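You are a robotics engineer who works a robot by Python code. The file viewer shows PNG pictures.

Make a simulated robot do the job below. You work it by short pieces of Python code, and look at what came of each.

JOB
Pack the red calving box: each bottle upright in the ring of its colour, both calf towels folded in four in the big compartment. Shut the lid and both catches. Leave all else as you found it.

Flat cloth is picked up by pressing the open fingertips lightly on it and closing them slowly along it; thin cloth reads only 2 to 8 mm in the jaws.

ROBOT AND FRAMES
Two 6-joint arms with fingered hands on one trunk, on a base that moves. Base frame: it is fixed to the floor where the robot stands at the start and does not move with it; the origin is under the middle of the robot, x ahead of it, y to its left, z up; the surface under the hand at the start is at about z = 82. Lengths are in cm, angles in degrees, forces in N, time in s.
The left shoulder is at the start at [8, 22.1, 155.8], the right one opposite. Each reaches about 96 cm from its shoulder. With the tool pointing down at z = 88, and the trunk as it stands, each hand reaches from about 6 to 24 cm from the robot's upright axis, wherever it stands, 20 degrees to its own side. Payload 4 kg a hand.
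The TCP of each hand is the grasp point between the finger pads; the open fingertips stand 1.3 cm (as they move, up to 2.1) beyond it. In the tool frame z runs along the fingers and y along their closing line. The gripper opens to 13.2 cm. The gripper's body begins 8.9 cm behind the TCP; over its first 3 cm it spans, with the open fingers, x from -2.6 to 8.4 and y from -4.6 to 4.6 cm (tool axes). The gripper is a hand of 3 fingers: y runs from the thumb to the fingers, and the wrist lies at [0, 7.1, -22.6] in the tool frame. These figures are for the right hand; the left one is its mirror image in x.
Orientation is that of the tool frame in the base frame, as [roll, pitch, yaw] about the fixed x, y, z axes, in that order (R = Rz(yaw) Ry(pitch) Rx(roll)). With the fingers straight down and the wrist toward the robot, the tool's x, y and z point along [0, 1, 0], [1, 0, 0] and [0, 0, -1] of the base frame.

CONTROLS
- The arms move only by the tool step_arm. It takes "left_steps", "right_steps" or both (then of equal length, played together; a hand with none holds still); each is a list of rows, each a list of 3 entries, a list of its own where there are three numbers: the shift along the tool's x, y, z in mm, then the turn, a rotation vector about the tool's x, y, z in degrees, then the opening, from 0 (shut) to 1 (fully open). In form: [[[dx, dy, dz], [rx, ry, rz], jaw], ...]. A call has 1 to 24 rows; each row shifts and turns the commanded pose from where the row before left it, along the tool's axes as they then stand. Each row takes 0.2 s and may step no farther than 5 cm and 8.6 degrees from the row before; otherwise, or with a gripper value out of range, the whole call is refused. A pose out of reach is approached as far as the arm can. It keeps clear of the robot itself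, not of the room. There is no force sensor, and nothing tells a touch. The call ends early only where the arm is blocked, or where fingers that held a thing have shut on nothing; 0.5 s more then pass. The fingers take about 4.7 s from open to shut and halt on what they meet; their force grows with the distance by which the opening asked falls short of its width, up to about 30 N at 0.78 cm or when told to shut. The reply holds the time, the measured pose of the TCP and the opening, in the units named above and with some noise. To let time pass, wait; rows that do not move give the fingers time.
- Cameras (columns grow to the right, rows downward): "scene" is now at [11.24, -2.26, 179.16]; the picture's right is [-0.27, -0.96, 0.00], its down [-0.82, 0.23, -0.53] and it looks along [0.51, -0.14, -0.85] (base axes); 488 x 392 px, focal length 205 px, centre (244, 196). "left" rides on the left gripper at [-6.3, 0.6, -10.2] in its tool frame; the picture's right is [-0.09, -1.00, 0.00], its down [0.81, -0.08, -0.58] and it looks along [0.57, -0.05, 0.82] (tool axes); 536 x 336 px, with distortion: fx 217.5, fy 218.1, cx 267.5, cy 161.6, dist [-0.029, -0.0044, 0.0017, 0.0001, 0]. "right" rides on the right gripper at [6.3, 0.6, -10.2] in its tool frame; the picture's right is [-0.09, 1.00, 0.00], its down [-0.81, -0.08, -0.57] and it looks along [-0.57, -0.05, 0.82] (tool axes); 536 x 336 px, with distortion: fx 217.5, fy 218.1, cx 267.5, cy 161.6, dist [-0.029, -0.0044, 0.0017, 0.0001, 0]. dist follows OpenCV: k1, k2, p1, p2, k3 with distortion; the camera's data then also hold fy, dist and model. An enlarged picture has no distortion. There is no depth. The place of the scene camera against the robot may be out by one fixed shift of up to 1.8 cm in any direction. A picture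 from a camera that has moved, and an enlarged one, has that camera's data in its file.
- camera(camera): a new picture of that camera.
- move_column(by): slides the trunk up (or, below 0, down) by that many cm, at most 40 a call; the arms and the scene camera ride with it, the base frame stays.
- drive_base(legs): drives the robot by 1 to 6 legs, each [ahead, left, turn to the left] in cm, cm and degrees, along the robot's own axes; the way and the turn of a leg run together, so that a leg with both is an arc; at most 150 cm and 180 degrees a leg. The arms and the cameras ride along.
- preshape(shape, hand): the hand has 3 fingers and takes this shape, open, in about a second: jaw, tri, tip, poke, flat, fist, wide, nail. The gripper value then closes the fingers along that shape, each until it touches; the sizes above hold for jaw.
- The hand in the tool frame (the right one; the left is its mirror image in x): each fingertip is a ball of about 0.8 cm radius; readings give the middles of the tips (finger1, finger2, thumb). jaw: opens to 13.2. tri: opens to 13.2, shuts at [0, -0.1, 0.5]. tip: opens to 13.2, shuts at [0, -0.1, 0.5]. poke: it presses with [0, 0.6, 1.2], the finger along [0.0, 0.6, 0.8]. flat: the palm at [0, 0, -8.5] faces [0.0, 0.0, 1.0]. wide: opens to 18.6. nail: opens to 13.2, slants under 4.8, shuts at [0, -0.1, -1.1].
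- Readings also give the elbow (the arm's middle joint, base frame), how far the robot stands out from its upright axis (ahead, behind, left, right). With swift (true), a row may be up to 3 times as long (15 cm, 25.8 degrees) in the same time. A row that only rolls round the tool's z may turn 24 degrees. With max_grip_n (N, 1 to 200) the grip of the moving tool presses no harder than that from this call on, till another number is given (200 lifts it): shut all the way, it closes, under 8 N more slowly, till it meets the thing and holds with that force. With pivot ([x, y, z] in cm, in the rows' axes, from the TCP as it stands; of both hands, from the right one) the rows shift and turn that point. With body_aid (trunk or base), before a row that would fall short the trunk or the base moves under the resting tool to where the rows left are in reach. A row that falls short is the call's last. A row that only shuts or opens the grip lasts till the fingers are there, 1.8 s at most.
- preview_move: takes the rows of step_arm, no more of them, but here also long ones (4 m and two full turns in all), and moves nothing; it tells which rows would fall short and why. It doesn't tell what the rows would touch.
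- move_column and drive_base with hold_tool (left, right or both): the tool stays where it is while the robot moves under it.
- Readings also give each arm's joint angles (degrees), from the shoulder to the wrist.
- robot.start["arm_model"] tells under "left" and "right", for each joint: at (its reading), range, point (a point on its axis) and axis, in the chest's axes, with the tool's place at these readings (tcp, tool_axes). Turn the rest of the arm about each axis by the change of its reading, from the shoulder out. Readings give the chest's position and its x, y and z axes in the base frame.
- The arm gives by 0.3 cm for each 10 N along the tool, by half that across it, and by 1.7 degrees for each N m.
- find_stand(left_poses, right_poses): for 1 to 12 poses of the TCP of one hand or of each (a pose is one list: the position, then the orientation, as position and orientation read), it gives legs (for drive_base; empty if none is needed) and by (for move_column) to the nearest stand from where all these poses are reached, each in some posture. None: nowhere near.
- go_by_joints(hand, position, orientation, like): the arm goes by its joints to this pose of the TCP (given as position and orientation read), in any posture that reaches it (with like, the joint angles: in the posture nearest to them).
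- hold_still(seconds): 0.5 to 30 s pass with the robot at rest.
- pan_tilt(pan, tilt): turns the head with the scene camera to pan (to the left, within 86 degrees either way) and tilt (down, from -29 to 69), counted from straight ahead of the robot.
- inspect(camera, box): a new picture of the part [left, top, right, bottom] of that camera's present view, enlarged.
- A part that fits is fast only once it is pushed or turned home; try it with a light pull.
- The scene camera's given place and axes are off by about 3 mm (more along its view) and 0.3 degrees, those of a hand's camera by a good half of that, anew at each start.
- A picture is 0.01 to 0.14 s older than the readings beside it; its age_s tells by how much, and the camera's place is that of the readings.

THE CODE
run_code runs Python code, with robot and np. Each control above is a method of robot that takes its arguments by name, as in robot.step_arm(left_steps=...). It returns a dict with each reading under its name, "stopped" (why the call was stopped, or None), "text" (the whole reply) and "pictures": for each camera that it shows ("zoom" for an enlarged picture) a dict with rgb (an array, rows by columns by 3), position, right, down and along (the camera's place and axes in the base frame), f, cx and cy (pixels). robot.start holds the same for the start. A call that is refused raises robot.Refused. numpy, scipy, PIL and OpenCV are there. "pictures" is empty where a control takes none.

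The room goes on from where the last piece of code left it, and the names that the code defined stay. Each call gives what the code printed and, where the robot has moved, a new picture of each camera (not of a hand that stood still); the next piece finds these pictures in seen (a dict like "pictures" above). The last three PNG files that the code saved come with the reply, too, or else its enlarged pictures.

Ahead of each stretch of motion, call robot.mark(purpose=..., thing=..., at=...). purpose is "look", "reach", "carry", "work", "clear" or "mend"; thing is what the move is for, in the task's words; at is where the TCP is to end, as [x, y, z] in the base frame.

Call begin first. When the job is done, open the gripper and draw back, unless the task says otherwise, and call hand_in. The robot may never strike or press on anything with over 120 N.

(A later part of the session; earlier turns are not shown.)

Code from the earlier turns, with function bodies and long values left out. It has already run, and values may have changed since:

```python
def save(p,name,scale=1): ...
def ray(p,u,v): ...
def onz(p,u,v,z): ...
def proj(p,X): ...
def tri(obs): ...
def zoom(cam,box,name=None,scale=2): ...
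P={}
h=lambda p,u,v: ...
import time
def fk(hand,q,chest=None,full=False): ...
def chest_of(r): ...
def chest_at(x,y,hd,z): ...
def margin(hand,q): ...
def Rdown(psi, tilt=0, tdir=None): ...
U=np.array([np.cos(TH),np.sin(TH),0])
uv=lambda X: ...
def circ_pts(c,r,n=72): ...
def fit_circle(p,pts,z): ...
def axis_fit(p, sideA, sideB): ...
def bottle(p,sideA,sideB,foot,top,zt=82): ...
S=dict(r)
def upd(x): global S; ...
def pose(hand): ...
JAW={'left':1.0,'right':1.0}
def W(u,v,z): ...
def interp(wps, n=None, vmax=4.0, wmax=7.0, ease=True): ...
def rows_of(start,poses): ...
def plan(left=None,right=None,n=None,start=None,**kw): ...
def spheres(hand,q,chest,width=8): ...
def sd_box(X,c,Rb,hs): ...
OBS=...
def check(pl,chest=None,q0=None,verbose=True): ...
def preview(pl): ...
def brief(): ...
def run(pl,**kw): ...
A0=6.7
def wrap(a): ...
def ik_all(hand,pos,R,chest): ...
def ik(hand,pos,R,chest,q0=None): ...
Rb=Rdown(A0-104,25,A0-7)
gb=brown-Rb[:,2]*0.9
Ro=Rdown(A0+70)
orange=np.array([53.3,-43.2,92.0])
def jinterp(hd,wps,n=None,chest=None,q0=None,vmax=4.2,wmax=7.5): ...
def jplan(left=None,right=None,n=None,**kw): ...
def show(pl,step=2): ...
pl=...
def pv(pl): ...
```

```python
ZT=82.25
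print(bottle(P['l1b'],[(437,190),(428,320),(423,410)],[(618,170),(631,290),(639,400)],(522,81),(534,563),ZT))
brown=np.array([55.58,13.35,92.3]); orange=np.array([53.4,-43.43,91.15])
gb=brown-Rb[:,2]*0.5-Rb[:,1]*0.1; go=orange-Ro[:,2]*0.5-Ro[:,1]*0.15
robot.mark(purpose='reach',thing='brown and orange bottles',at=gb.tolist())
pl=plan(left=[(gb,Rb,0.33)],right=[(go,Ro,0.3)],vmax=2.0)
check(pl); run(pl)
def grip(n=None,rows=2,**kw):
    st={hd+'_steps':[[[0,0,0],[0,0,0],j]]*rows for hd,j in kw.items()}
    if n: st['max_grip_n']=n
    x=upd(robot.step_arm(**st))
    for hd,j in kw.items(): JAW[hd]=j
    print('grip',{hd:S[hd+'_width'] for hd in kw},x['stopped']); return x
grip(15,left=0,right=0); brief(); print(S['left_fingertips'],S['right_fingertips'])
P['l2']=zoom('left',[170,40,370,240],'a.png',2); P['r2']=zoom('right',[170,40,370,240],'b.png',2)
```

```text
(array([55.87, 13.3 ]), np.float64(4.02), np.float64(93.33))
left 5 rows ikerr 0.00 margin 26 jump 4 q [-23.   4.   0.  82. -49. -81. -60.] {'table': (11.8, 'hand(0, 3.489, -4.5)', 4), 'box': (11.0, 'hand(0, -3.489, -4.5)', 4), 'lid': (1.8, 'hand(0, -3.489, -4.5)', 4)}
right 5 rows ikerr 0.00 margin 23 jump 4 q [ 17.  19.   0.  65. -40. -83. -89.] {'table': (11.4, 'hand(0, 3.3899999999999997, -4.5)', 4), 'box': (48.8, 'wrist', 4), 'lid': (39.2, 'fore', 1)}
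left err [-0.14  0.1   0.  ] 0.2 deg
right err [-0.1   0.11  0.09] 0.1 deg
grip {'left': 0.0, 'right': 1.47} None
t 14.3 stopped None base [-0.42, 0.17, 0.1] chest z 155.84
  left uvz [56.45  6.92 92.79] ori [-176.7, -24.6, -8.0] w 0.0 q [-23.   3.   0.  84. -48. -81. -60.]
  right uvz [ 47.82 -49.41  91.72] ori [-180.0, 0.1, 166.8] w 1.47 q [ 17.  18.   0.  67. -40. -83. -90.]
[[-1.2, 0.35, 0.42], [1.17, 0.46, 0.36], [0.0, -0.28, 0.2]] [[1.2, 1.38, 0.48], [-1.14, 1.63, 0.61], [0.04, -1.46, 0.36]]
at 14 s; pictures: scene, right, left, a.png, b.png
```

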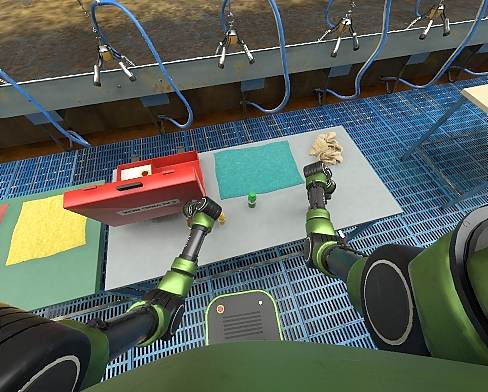

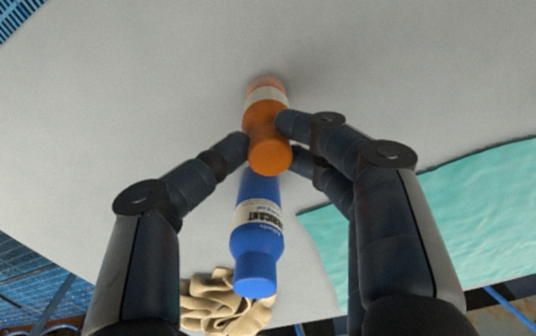

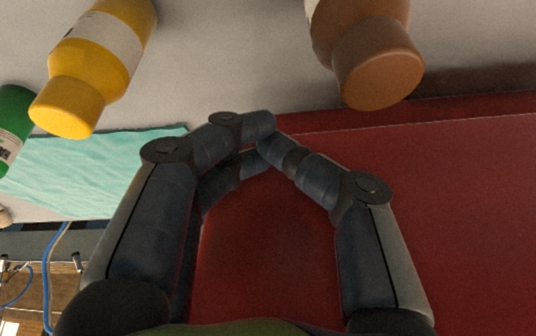

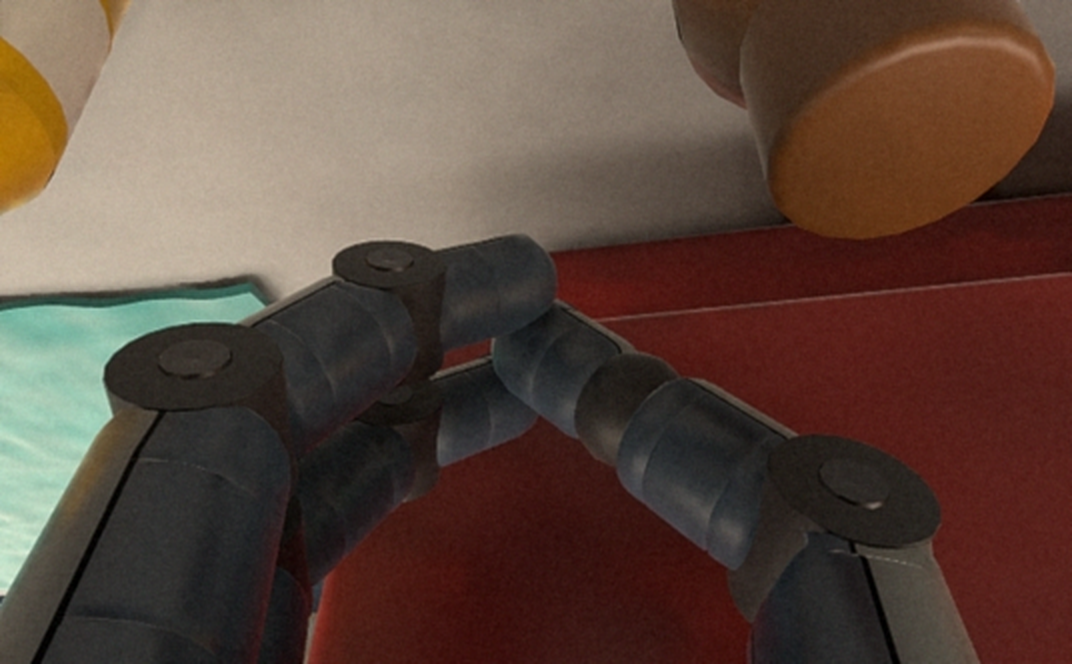

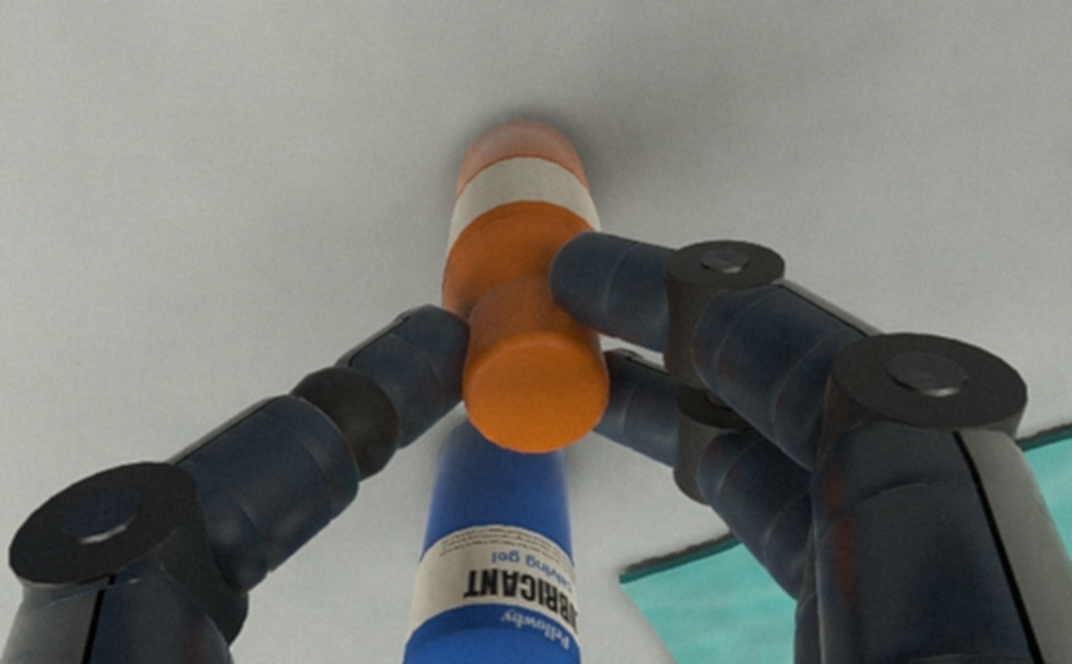

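```python
time.sleep(1.0)
P['l3f']=robot.camera(camera='left')['pictures']['left']; save(P['l3f'],'a.png',2)
P['l3']=zoom('left',[270,0,470,125],'b.png',2)
P['s4']=zoom('scene',[150,160,280,260],'c.png',2)
```

```text
at 14 s; pictures: a.png, b.png, c.png
```

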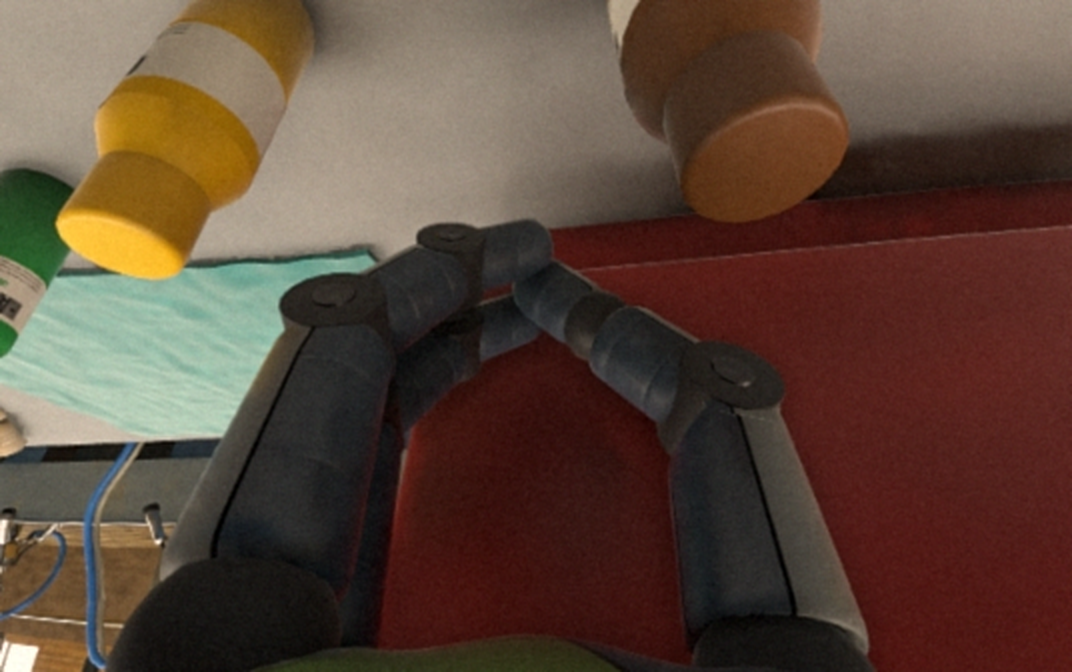

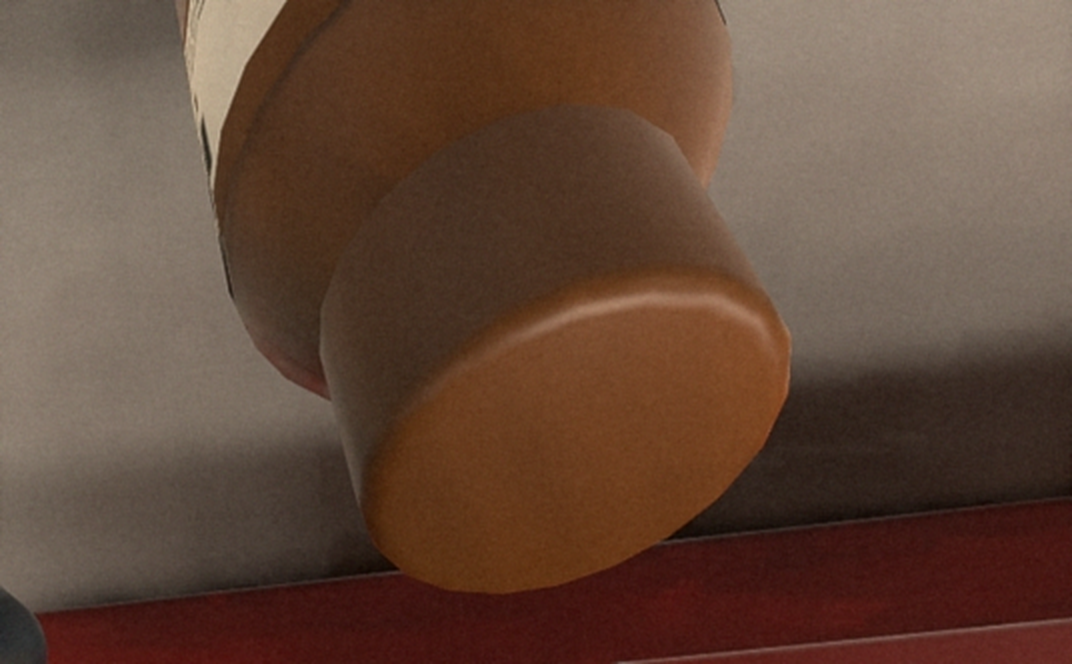

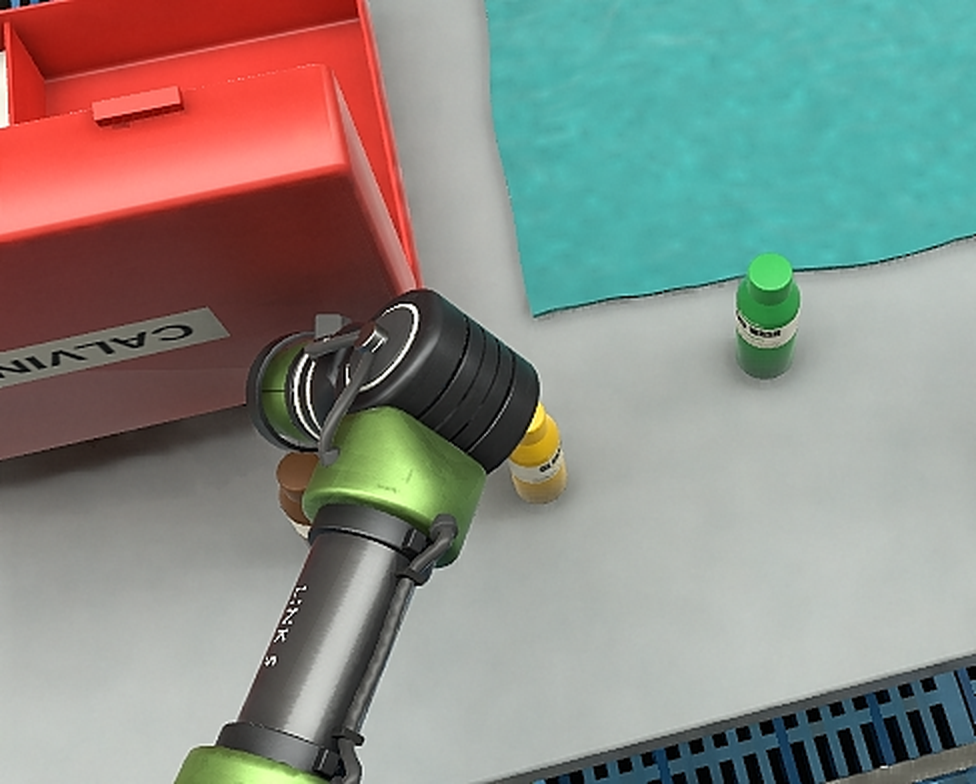

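```python
pts=[(363,500),(400,570),(490,592),(600,575),(700,520),(770,435),(790,350),(750,290),(660,268),(560,290),(450,365),(385,440)]
for z in (93.2,93.35,93.5): c=fit_circle(P['l3'],pts,z); print(z,c,uv(np.array([c[0],c[1],z])))
print(axis_fit(P['l3'],[(325,360),(350,480)],[(690,165),(760,285)]),axis_fit(P['l3'],[(190,90),(228,280)],[(722,15)]))
print('lid corner now',onz(*h(P['s4'],330,66),118.4),uv(onz(*h(P['s4'],330,66),118.4)),uv(onz(*h(P['s4'],349,166),117.5)))
```

```text
93.2 [50.72 17.73  1.41] [52.45 11.69 93.2 ]
93.35 [50.59 17.63  1.37] [52.31 11.61 93.35]
93.5 [50.46 17.53  1.34] [52.17 11.53 93.5 ]
(array([45.32, 13.71, 99.45]), np.float64(0.6370741897368135), np.float64(0.21212650869036898)) (array([45.32, 13.71, 99.45]), np.float64(0.634056894399661), np.float64(0.30631618852737186))
lid corner now [ 60.51  10.66 118.4 ] [ 61.34   3.53 118.4 ] [ 55.79   3.56 117.5 ]
at 14 s; pictures: none, as the robot has not moved
```

```python
brown=np.array([50.6,17.63,92.1]); Rb=Rdown(A0-128,4,A0)
gb=brown-Rb[:,2]*0.5-Rb[:,1]*0.1
p0,R0=pose('left')
pl=plan(left=[(p0-R0[:,2]*4.5-U*0.5,R0,0.3),(gb+[0,0,5.5]-U*1.2,Rb,0.38)],n=10)
check(pl); show(pl,1)
q=ik('left',gb,Rb,chest_of(S))[0]; print(q,sorted([(round(sd_box(c,*OBS['lid'])-rad,1),nm) for nm,c,rad in spheres('left',q,chest_of(S),5)])[:4])
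if pv(pl):
    robot.mark(purpose='mend',thing='brown bottle',at=gb.tolist())
    run(pl); brief()
    P['l4']=zoom('left',[170,20,370,220],'a.png',2)
```

```text
left 10 rows ikerr 0.00 margin 28 jump 6 q [ -16.   -0.    0.  100.  -40.  -85. -105.] {'table': (13.6, 'hand(0, 2.7175988192620513, -4.5)', 0), 'box': (12.9, 'hand(0, -2.7175988192620513, -4.5)', 0), 'lid': (2.3, 'hand(0, 0, -13)', 9)}
left [[56.0, 7.0, 94.0], [54.0, 7.0, 97.0], [54.0, 7.0, 97.0], [53.0, 8.0, 97.0], [52.0, 8.0, 98.0], [52.0, 9.0, 98.0], [51.0, 9.0, 98.0], [51.0, 10.0, 98.0], [51.0, 11.0, 98.0], [51.0, 12.0, 98.0]]
[-15.71   1.59   0.    88.51 -40.89 -77.36 -99.77] [(np.float64(1.9), 'hand(0, 0, -13)'), (np.float64(2.3), 'hand(0, -3, -9)'), (np.float64(3.0), 'hand(0, -3.65, -4.5)'), (np.float64(3.4), 'hand(0, 3.5, -18)')]
preview ok
left err [ 0.06 -0.01  0.04] 0.2 deg
t 16.8 stopped None base [-0.42, 0.17, 0.1] chest z 155.84
  left uvz [51.2  11.68 98.14] ori [-177.7, -3.1, -31.2] w 4.94 q [ -16.   -1.    0.  101.  -40.  -85. -106.]
  right uvz [ 47.83 -49.4   91.72] ori [-180.0, 0.1, 166.8] w 1.47 q [ 17.  18.   0.  67. -40. -83. -90.]
at 17 s; pictures: scene, left, a.png
```

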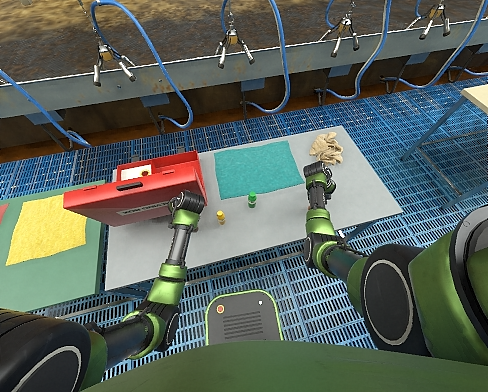

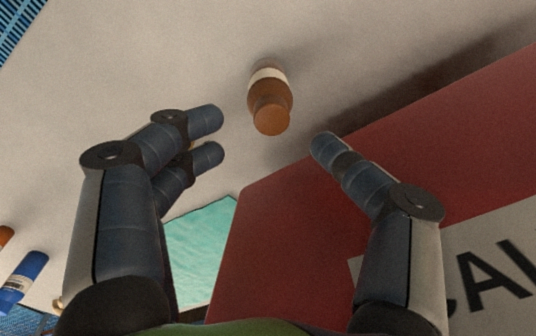

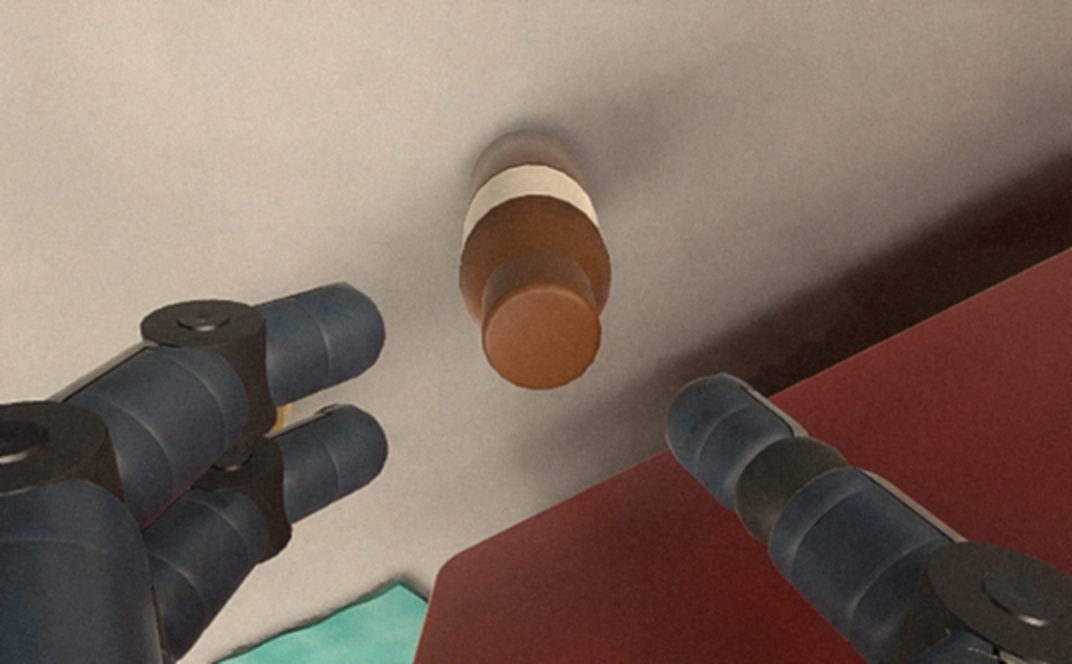

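```python
c=fit_circle(P['l4'],[(483,336),(602,334),(543,389),(543,284),(500,373),(585,372)],93.35); print(c)
print(tri([h(P['l4'],542,336),h(P['l3'],580,432)]))
brown=np.array([(c[0]+50.59)/2,(c[1]+17.63)/2,92.0]); Rb=Rdown(A0-128,2,A0)
gb=brown-Rb[:,2]*0.5-Rb[:,1]*0.1
pl=plan(left=[(gb+[0,0,2.5],Rb,0.35),(gb,Rb,0.32)],vmax=2.0); check(pl); run(pl)
grip(10,left=0); brief(); print(S['left_fingertips'])
P['l5']=zoom('left',[170,40,370,240],'a.png',2)
```

```text
[50.51 17.71  1.35]
(array([50.48, 17.71, 93.22]), [0.01, 0.01])
left 4 rows ikerr 0.00 margin 31 jump 4 q [ -15.    3.    0.   87.  -40.  -78. -101.] {'table': (12.1, 'hand(0, 3.456, -4.5)', 3), 'box': (12.0, 'hand(0, -3.456, -4.5)', 3), 'lid': (1.2, 'hand(0, 0, -13)', 1)}
left err [-0.01  0.01 -0.  ] 0.3 deg
grip {'left': 2.03} None
t 19.7 stopped None base [-0.42, 0.17, 0.1] chest z 155.84
  left uvz [52.29 11.72 92.48] ori [-178.8, -1.8, -31.5] w 2.03 q [ -15.    2.    0.   89.  -40.  -78. -102.]
  right uvz [ 47.82 -49.4   91.72] ori [-180.0, 0.1, 166.8] w 1.5 q [ 17.  18.   0.  67. -40. -83. -90.]
[[-1.22, 1.95, 0.47], [1.24, 1.87, 0.48], [0.05, -1.8, 0.37]]
at 20 s; pictures: scene, left, a.png
```

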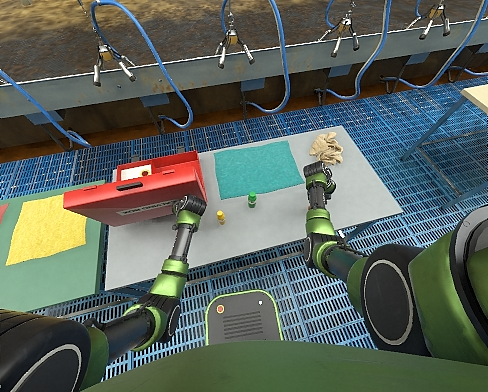

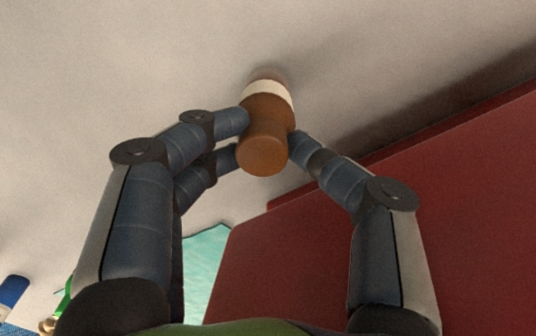

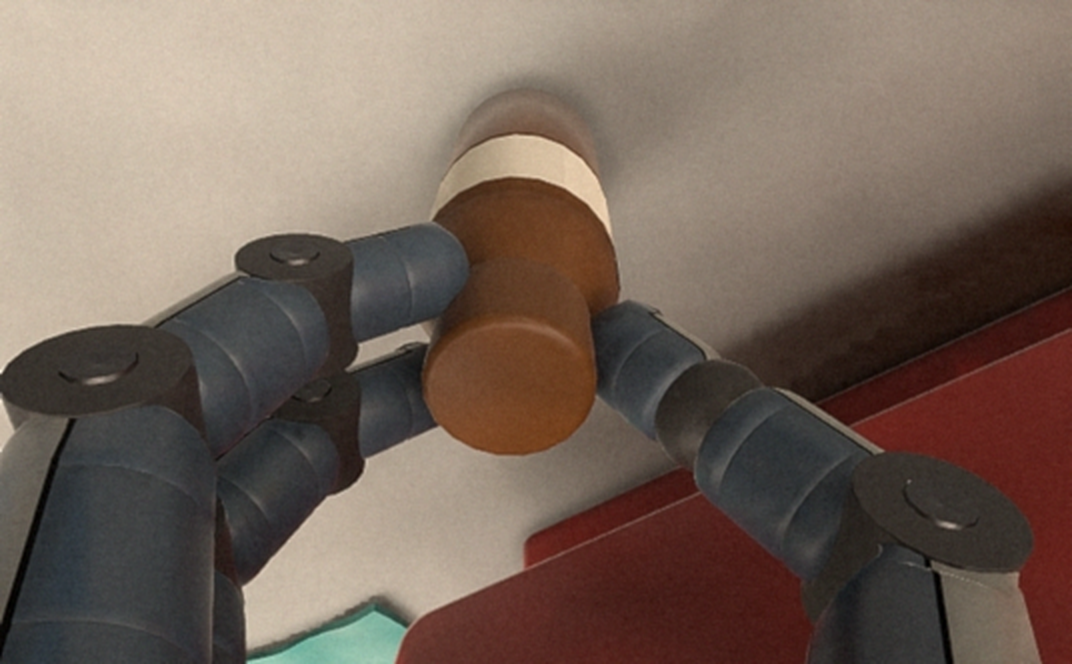

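```python
pL,RL=pose('left');pR,RR=pose('right')
RcL=Rdown(-128); RcR=Rdown(100)
pl=plan(left=[(pL+[-2,0,4],RL,0),(np.array([41,17,108.]),RcL,0)],right=[(pR+[-0.5,0.5,5],RR,0),(np.array([41,-24,108.]),RcR,0)],vmax=3.0)
check(pl)
if pv(pl):
    robot.mark(purpose='carry',thing='brown and orange bottles',at=[41,17,108])
    run(pl,max_grip_n=15); brief(); print(S['stands out'])
```

```text
left 12 rows ikerr 0.00 margin 15 jump 4 q [ -20.   -8.    0.  125.  -38. -100. -121.] {'table': (13.0, 'hand(0, 2.4, -4.5)', 0), 'box': (13.4, 'hand(0, -2.4, -4.5)', 0), 'lid': (1.8, 'hand(0, 0, -13)', 0)}
right 12 rows ikerr 0.00 margin 5 jump 6 q [  -9.   -5.    0.  123.  -43. -110. -109.] {'table': (13.2, 'hand(0, 2.4, -4.5)', 0), 'box': (44.2, 'hand(0, 2.4, -4.5)', 11), 'lid': (27.3, 'wrist', 11)}
preview ok
left err [0.04 0.05 0.1 ] 0.2 deg
right err [0.12 0.05 0.08] 0.3 deg
t 22.7 stopped None base [-0.42, 0.17, 0.1] chest z 155.84
  left uvz [ 42.74  12.15 108.1 ] ori [179.9, 0.1, -38.2] w 2.0 q [ -20.   -8.    0.  126.  -38. -100. -121.]
  right uvz [ 38.04 -28.57 108.08] ori [180.0, -0.1, -170.3] w 1.5 q [  -9.   -6.    0.  123.  -43. -110. -109.]
[46.0, 29.0, 31.0, 30.0]
at 23 s; pictures: scene, right, left
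```

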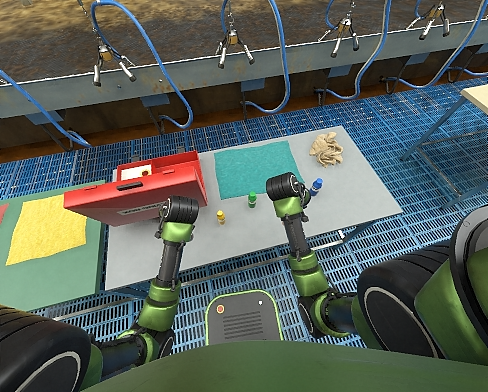

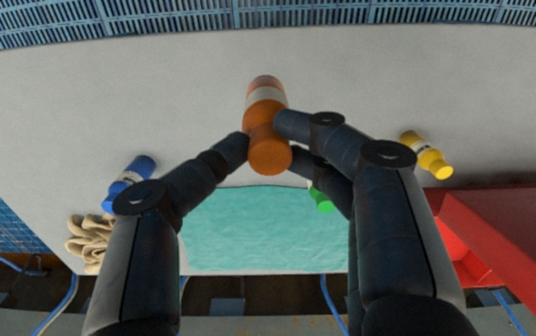

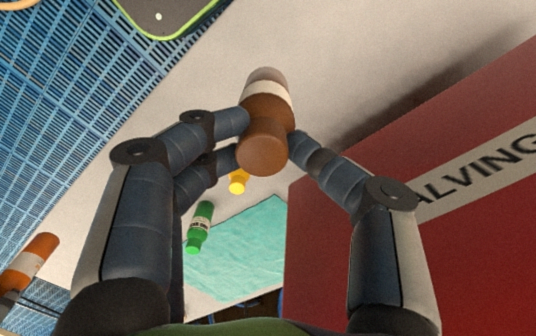

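```python
def base_uv():
    x,y,hd=S['robot x, y, heading']; return np.array([*uv(np.array([x,y,0]))[:2],wrap(hd-A0)])
robot.mark(purpose='carry',thing='brown and orange bottles',at=W(100,20,108).tolist())
upd(robot.drive_base(legs=[[-4,-95,6.6]])); brief(); print(base_uv())
```

```text
t 28.2 stopped None base [1.87, -95.65, 6.9] chest z 155.84
  left uvz [ 31.61 -78.08 108.04] ori [179.9, 0.1, -31.3] w 1.98 q [ -20.   -8.    0.  126.  -38. -100. -121.]
  right uvz [  31.81 -119.05  108.08] ori [-180.0, -0.1, -163.4] w 1.5 q [  -9.   -6.    0.  123.  -43. -111. -109.]
[ -9.3  -95.21   0.2 ]
at 28 s; pictures: scene, right, left
```

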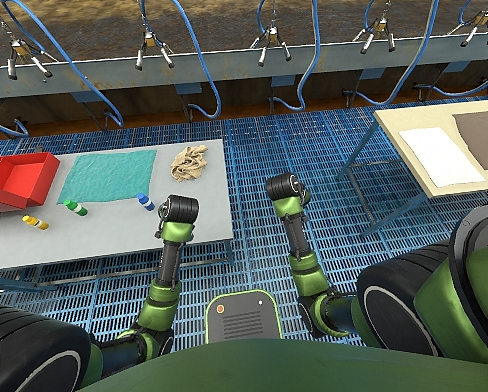

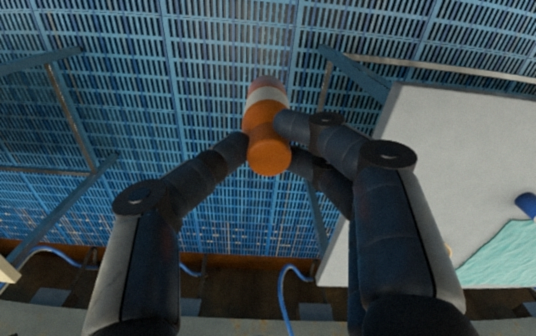

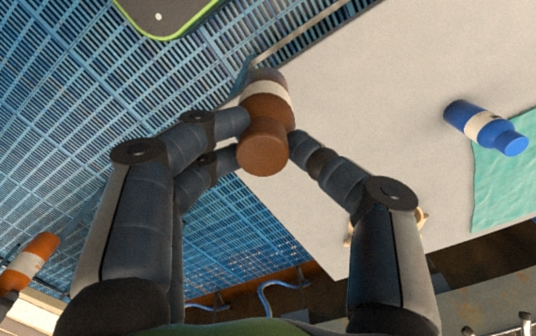

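```python
P['s5']=seen['scene']; s5=P['s5']; s3=P['s3']
print('table',uv(onz(s5,222,139,ZT)),uv(onz(s5,233,237,ZT)))
print('dry',uv(onz(s5,373,110,82)),uv(onz(s5,430,196,82)))
print('cluster',[uv(tri([(s5,*a),(s3,*b)])[0]) for a,b in [((149,42),(343,29)),((18,53),(231,39))]])
print('tri',tri([(s5,149,42),(s3,343,29)]),tri([(s5,18,53),(s3,231,39)]))
print('hose',tri([(s5,110,124),(s3,292,106)]))
save(s5,'a.png',2); save(s3,'b.png',2)
P['s5a']=zoom('scene',[150,125,250,205],'c.png',2)
```

```text
table [100.93 -95.58  82.25] [ 34.44 -95.45  82.25]
dry [ 115.21 -206.05   82.  ] [  42.99 -204.85   82.  ]
cluster [array([102.7 , -70.82, 138.01]), array([101.16, -21.11, 139.  ])]
tri (array([110.26, -58.35, 138.01]), [0.34, 0.34]) (array([102.93,  -9.16, 139.  ]), [1.46, 1.46])
hose (array([ 90.44, -35.38, 115.35]), [1.71, 1.71])
at 28 s; pictures: a.png, b.png, c.png
```

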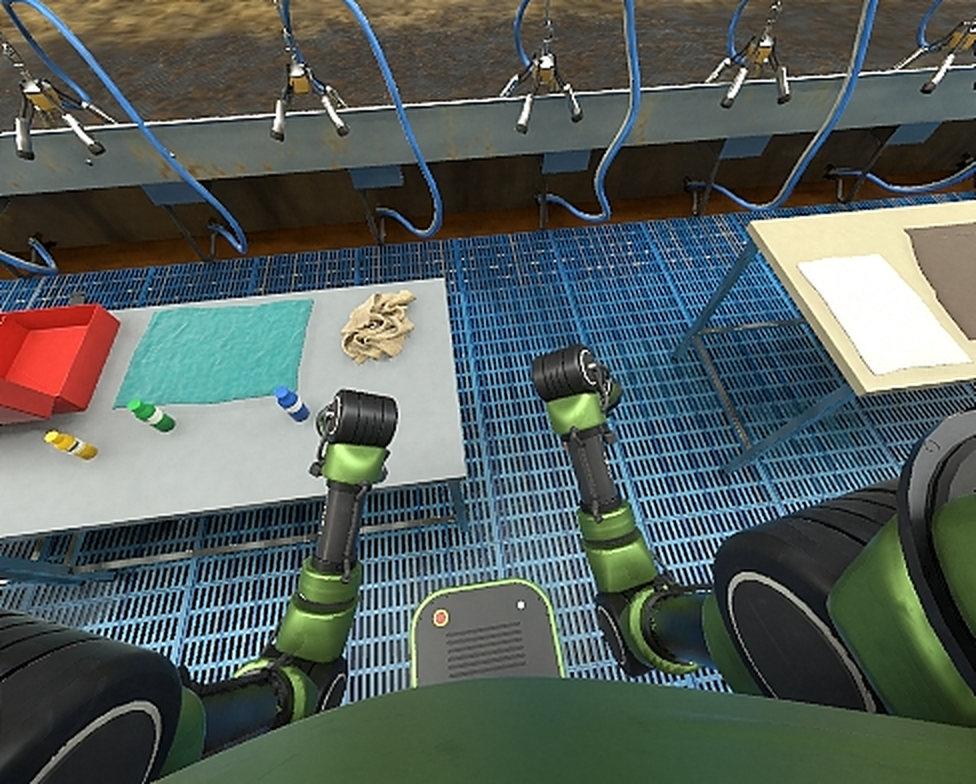

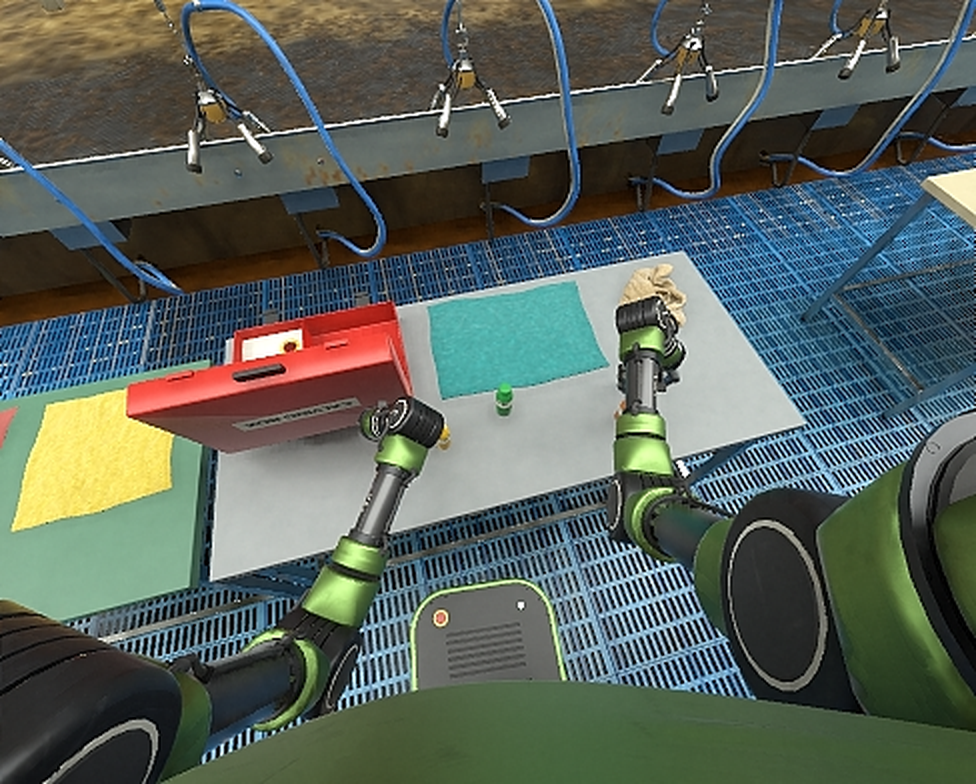

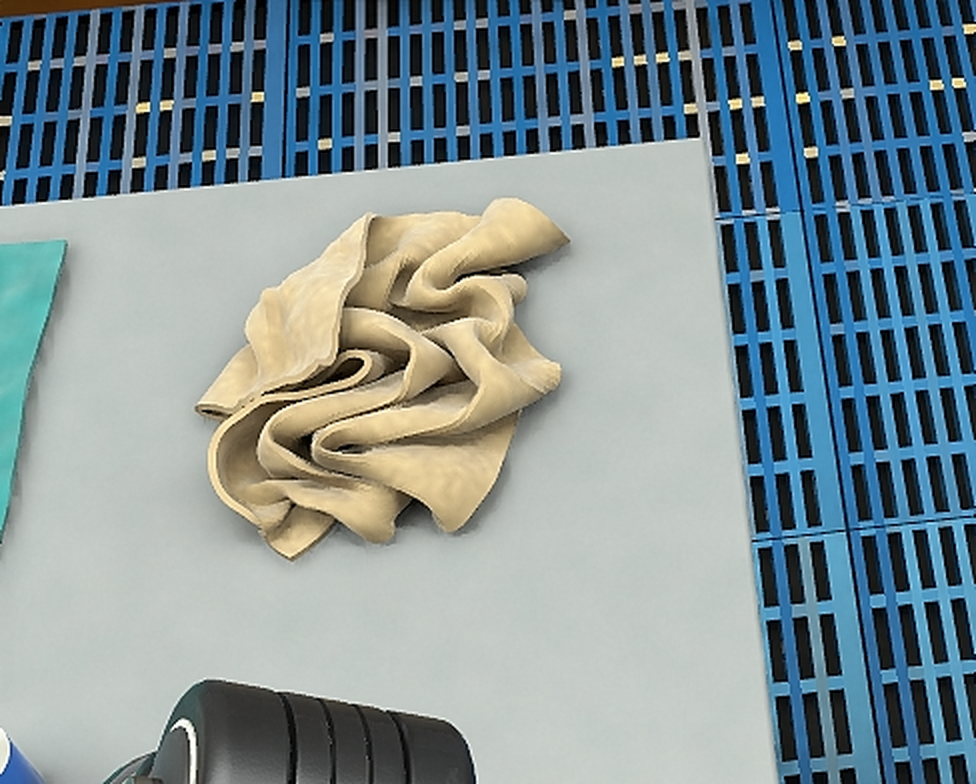

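```python
for a,b in [((40,100),(210,108)),((300,80),(463,76)),((24,157),(193,170)),((100,150),(266,158)),((278,136),(442,133)),((543,72),(690,55)),((240,251),(372,255)),((422,235),(548,224)),((172,155),(322,160))]:
    X,e=tri([h(s5,*a),h(s3,*b)]); print(uv(X),e)
```

```text
[210.25  58.56  94.48] [0.46, 0.46]
[212.96 -44.41  93.98] [0.1, 0.1]
[196.73  72.52  79.8 ] [0.16, 0.16]
[200.25  44.51  78.57] [0.13, 0.13]
[198.32 -30.77  79.74] [0.08, 0.08]
[ 205.43 -148.47   94.23] [0.14, 0.14]
[197.34  14.07  22.76] [0.17, 0.17]
[194.06 -85.78  25.18] [0.06, 0.06]
[211.91  24.3   68.11] [0.06, 0.06]
at 28 s; pictures: none, as the robot has not moved
```

```python
robot.mark(purpose='carry',thing='brown and orange bottles',at=W(100,-12,108).tolist())
upd(robot.drive_base(legs=[[0,-68.6,89.8],[0,-66.7,0],[0,-68.6,90],[2,-103,0]])); brief(); print(base_uv())
P['s6']=robot.camera(camera='scene')['pictures']['scene']; save(P['s6'],'a.png',2)
```

```text
t 45.1 stopped None base [138.92, 26.55, -172.2] chest z 155.84
  left uvz [100.15  -7.66 108.04] ori [179.9, 0.1, 149.5] w 2.03 q [ -20.   -8.    0.  126.  -38. -100. -121.]
  right uvz [ 99.43  33.32 108.07] ori [180.0, -0.1, 17.4] w 1.5 q [  -9.   -6.    0.  123.  -43. -111. -109.]
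[ 141.07   10.16 -178.9 ]
at 45 s; pictures: scene, right, left, a.png
```

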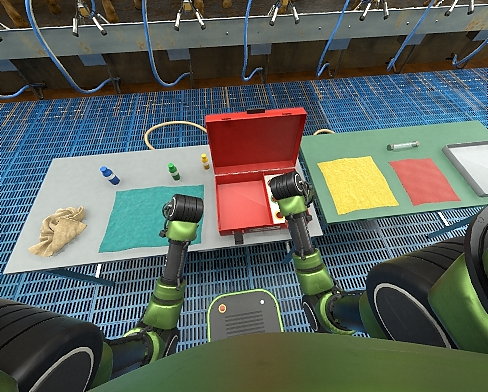

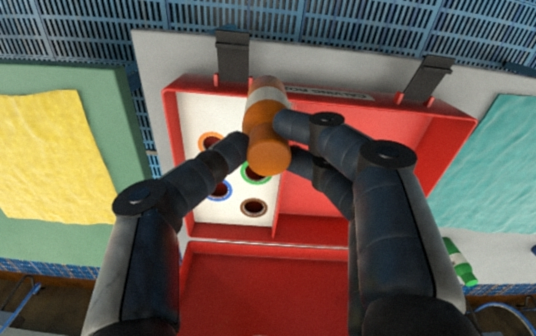

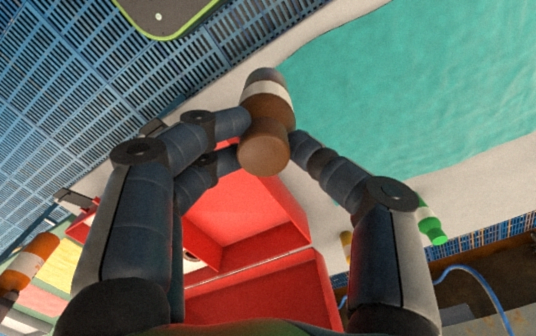

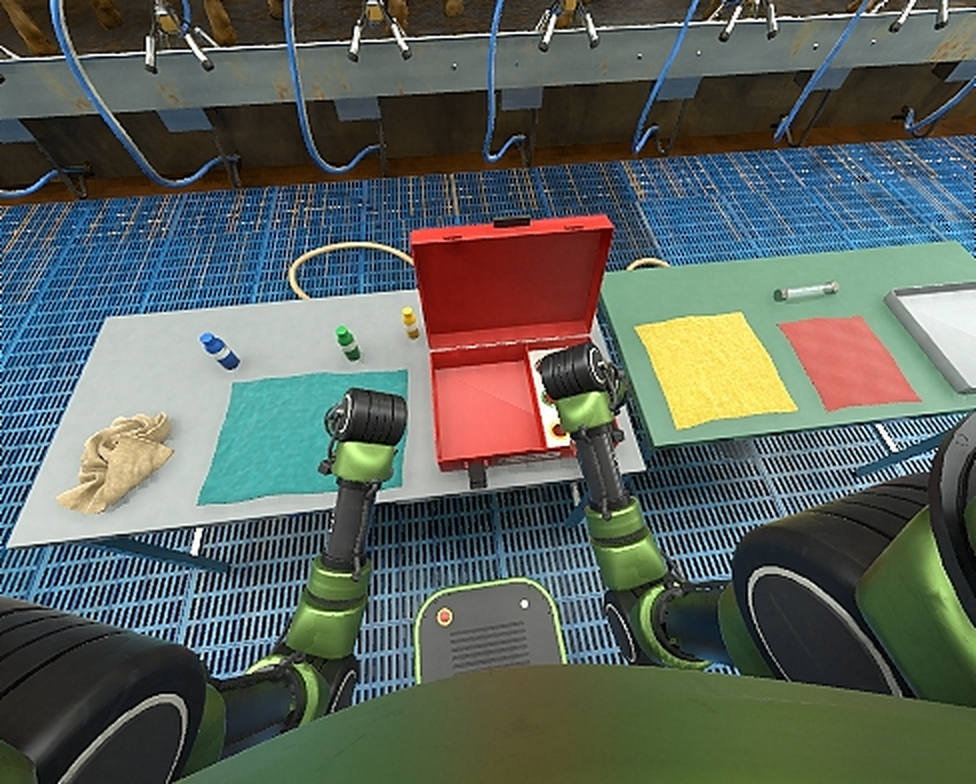

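```python
P['r6f']=seen['right'];P['l6f']=seen['left']
P['r6a']=zoom('right',[160,110,320,240],'a.png',2)
P['r6b']=zoom('right',[190,15,480,135],'b.png',2)
P['s6a']=zoom('scene',[205,160,325,255],'c.png',2)
s6=P['s6']
print('table',[uv(onz(*h(s6,u,v),ZT)) for u,v in [(6,546),(106,318),(644,471)]],uv(onz(P['r6f'],131,30,ZT)))
print('legs',[uv(onz(*h(s6,u,v),0)) for u,v in [(225,570),(568,524)]])
```

```text
table [array([101.04, -94.16,  82.25]), array([ 34.73, -94.27,  82.25]), array([101.71,  53.13,  82.25])] [101.87  53.43  82.25]
legs [array([ 96.97, -91.73,   0.  ]), array([96.29, 49.59,  0.  ])]
at 45 s; pictures: a.png, b.png, c.png
```

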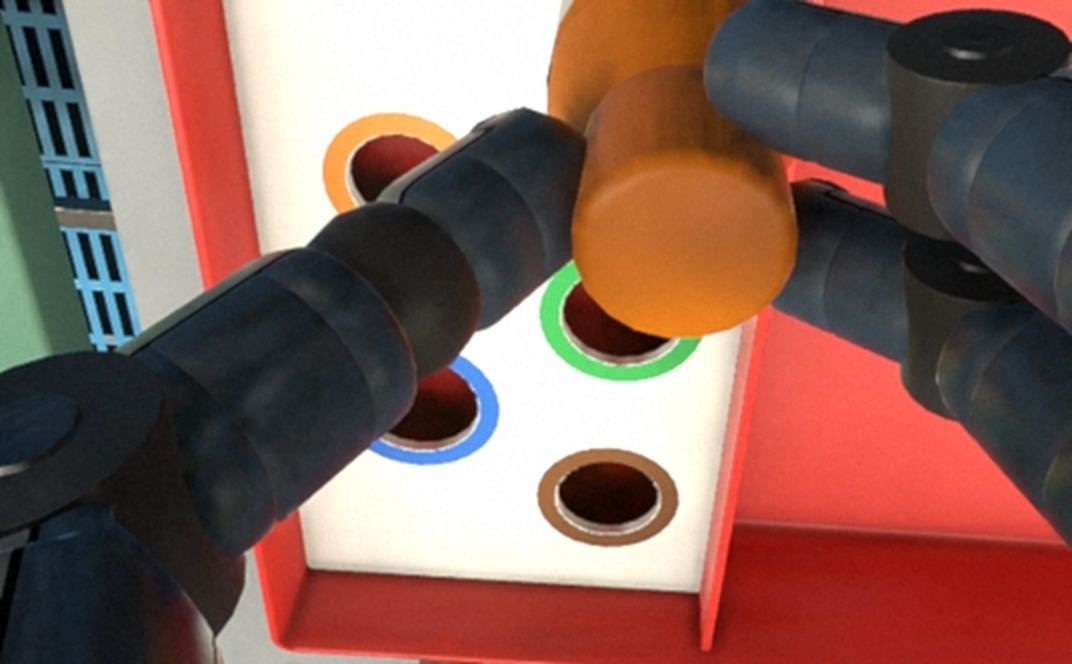

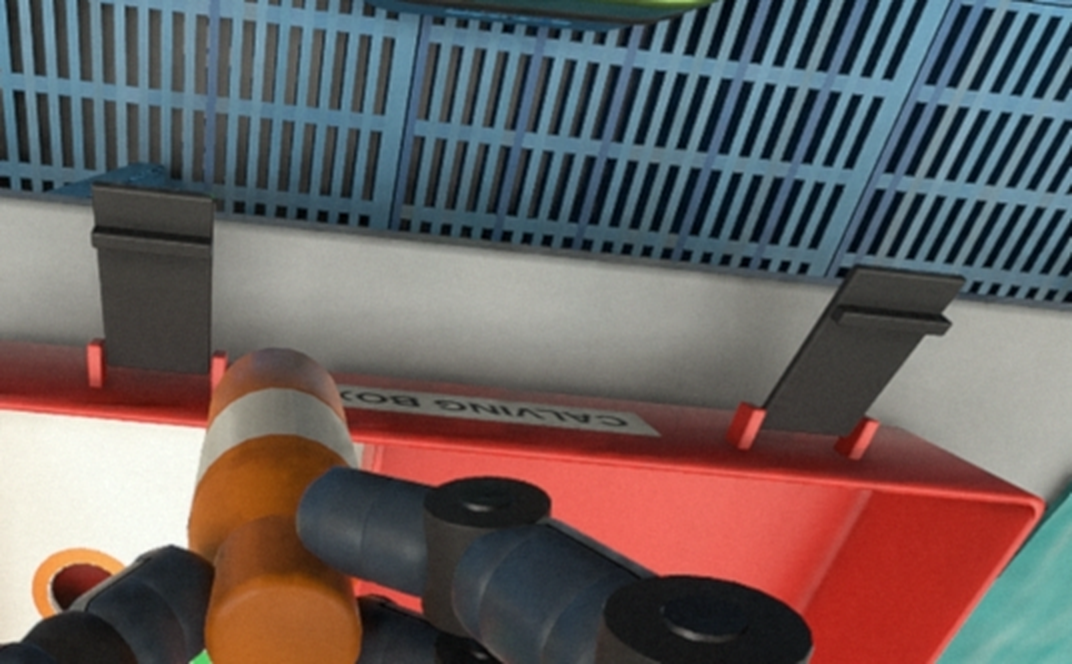

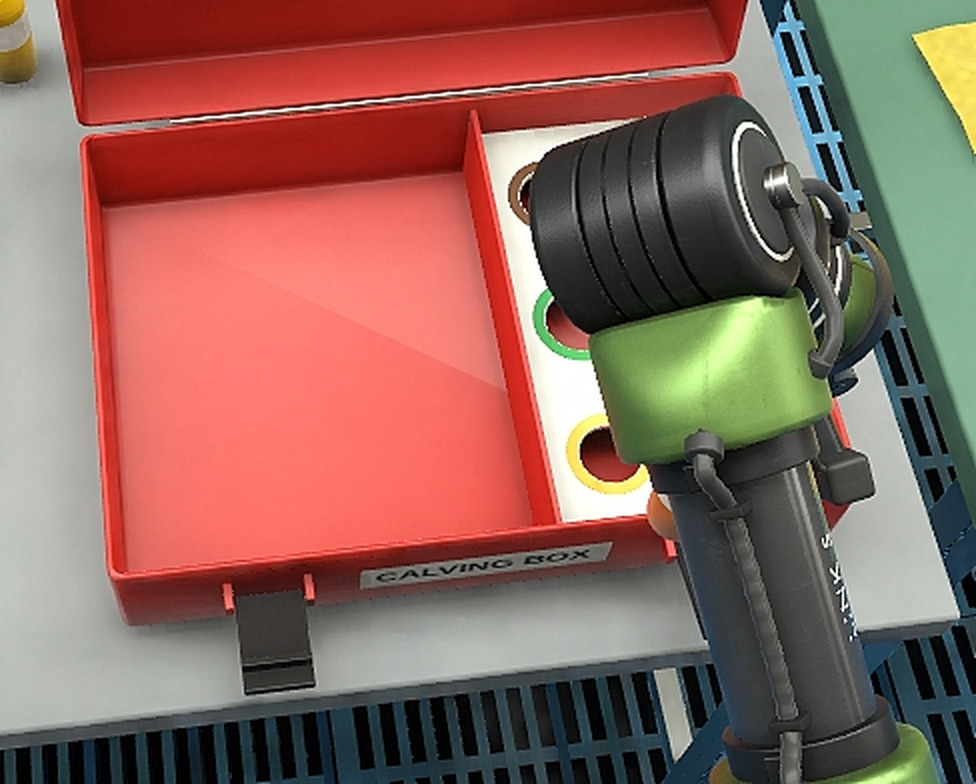

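```python
a=P['r6a'];b=P['l0b'];c=P['s6a']
X,e=tri([h(a,608,496),h(b,652,191)]);print('brown',uv(X),e)
X,e=tri([h(a,307,568),h(b,772,335)]);print('plate back right',uv(X),e)
X,e=tri([h(a,699,592),h(c,484,134)]);print('plate back left',uv(X),e)
X,e=tri([h(a,707,650),h(c,473,111),h(b,770,177)]);print('divider back top',uv(X),e)
X,e=tri([h(P['r6b'],1043,502),h(c,108,578)]);print('front left top',uv(X),e)
X,e=tri([h(P['r6b'],965,277),h(c,245,694)]);print('catch tip',uv(X),e)
X,e=tri([h(P['r6b'],857,266),h(c,314,688)]);print('catch tip',uv(X),e)
def fcuv(p,pts,z):
    w=fit_circle(p,pts,z); return np.r_[uv(np.array([w[0],w[1],0]))[:2],w[2]]
for z in (85.3,85.8):
    print(z,'brown',fcuv(a,[(538,497),(678,500),(608,448),(608,546)],z),'hole',fcuv(a,[(556,497),(662,499),(608,461),(608,533)],z))
    print('green',fcuv(a,[(540,315),(620,381),(700,342),(575,262)],z),'blue',fcuv(a,[(499,410),(430,464),(372,446),(462,357)],z),'orange',fcuv(a,[(323,170),(390,113),(453,138),(338,210)],z))
    print('l0: ',[fcuv(b,pts,z) for pts in ([(325,287),(430,290),(377,258),(378,317)],[(510,284),(637,286),(573,247),(575,321)],[(192,198),(307,202),(255,231),(215,219)],[(386,193),(515,196),(455,231),(410,218)],[(589,188),(714,190),(652,226),(612,214)])])
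    print('l0 holes',[fcuv(b,pts,z) for pts in ([(340,287),(415,289),(377,267),(378,308)],[(526,284),(623,286),(573,256),(575,312)])])
    print('scene yellow',fcuv(c,[(566,452),(612,494),(598,415),(645,480)],z),'green',fcuv(c,[(532,320),(575,360),(548,288),(545,347)],z))
print('bottles',[uv(onz(*h(s6,u,v),z)) for u,v,z in [(206,337,94.4),(341,329,93.8),(407,310,92.66)]])
```

```text
brown [71.48 33.6  86.45] [0.01, 0.01]
plate back right [65.93 46.36 86.43] [0.16, 0.16]
plate back left [67.23 29.73 88.04] [0.43, 0.43]
divider back top [65.91 29.1  89.4 ] [0.22, 0.3, 0.22]
front left top [96.26  3.48 90.94] [0.1, 0.1]
catch tip [103.38  10.39  89.9 ] [0.07, 0.07]
catch tip [103.41  14.14  89.78] [0.0, 0.0]
85.3 brown [70.06 33.58  3.02] hole [70.11 33.54  2.25]
green [79.91 33.57  3.13] blue [74.71 41.43  3.22] orange [85.23 41.67  2.65]
l0:  [array([86.61, 42.93,  2.73]), array([76.32, 42.97,  3.35]), array([91.25, 35.03,  2.77]), array([81.41, 34.96,  3.11]), array([71.64, 34.91,  3.01])]
l0 holes [array([86.61, 42.89,  1.92]), array([76.27, 42.93,  2.54])]
scene yellow [89.71 34.18  2.68] green [80.2  34.11  2.95]
85.8 brown [70.6  33.58  2.97] hole [70.65 33.55  2.22]
green [80.3  33.58  3.08] blue [75.18 41.32  3.17] orange [85.54 41.55  2.61]
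l0:  [array([86.32, 42.13,  2.69]), array([76.18, 42.17,  3.3 ]), array([90.89, 34.34,  2.73]), array([81.2 , 34.28,  3.07]), array([71.56, 34.23,  2.97])]
l0 holes [array([86.31, 42.1 ,  1.9 ]), array([76.12, 42.13,  2.51])]
scene yellow [89.93 34.06  2.67] green [80.46 33.98  2.93]
bottles [array([ 56.52, -53.29,  94.4 ]), array([ 57.63, -19.04,  93.8 ]), array([52.17, -1.79, 92.66])]
at 45 s; pictures: none, as the robot has not moved
```

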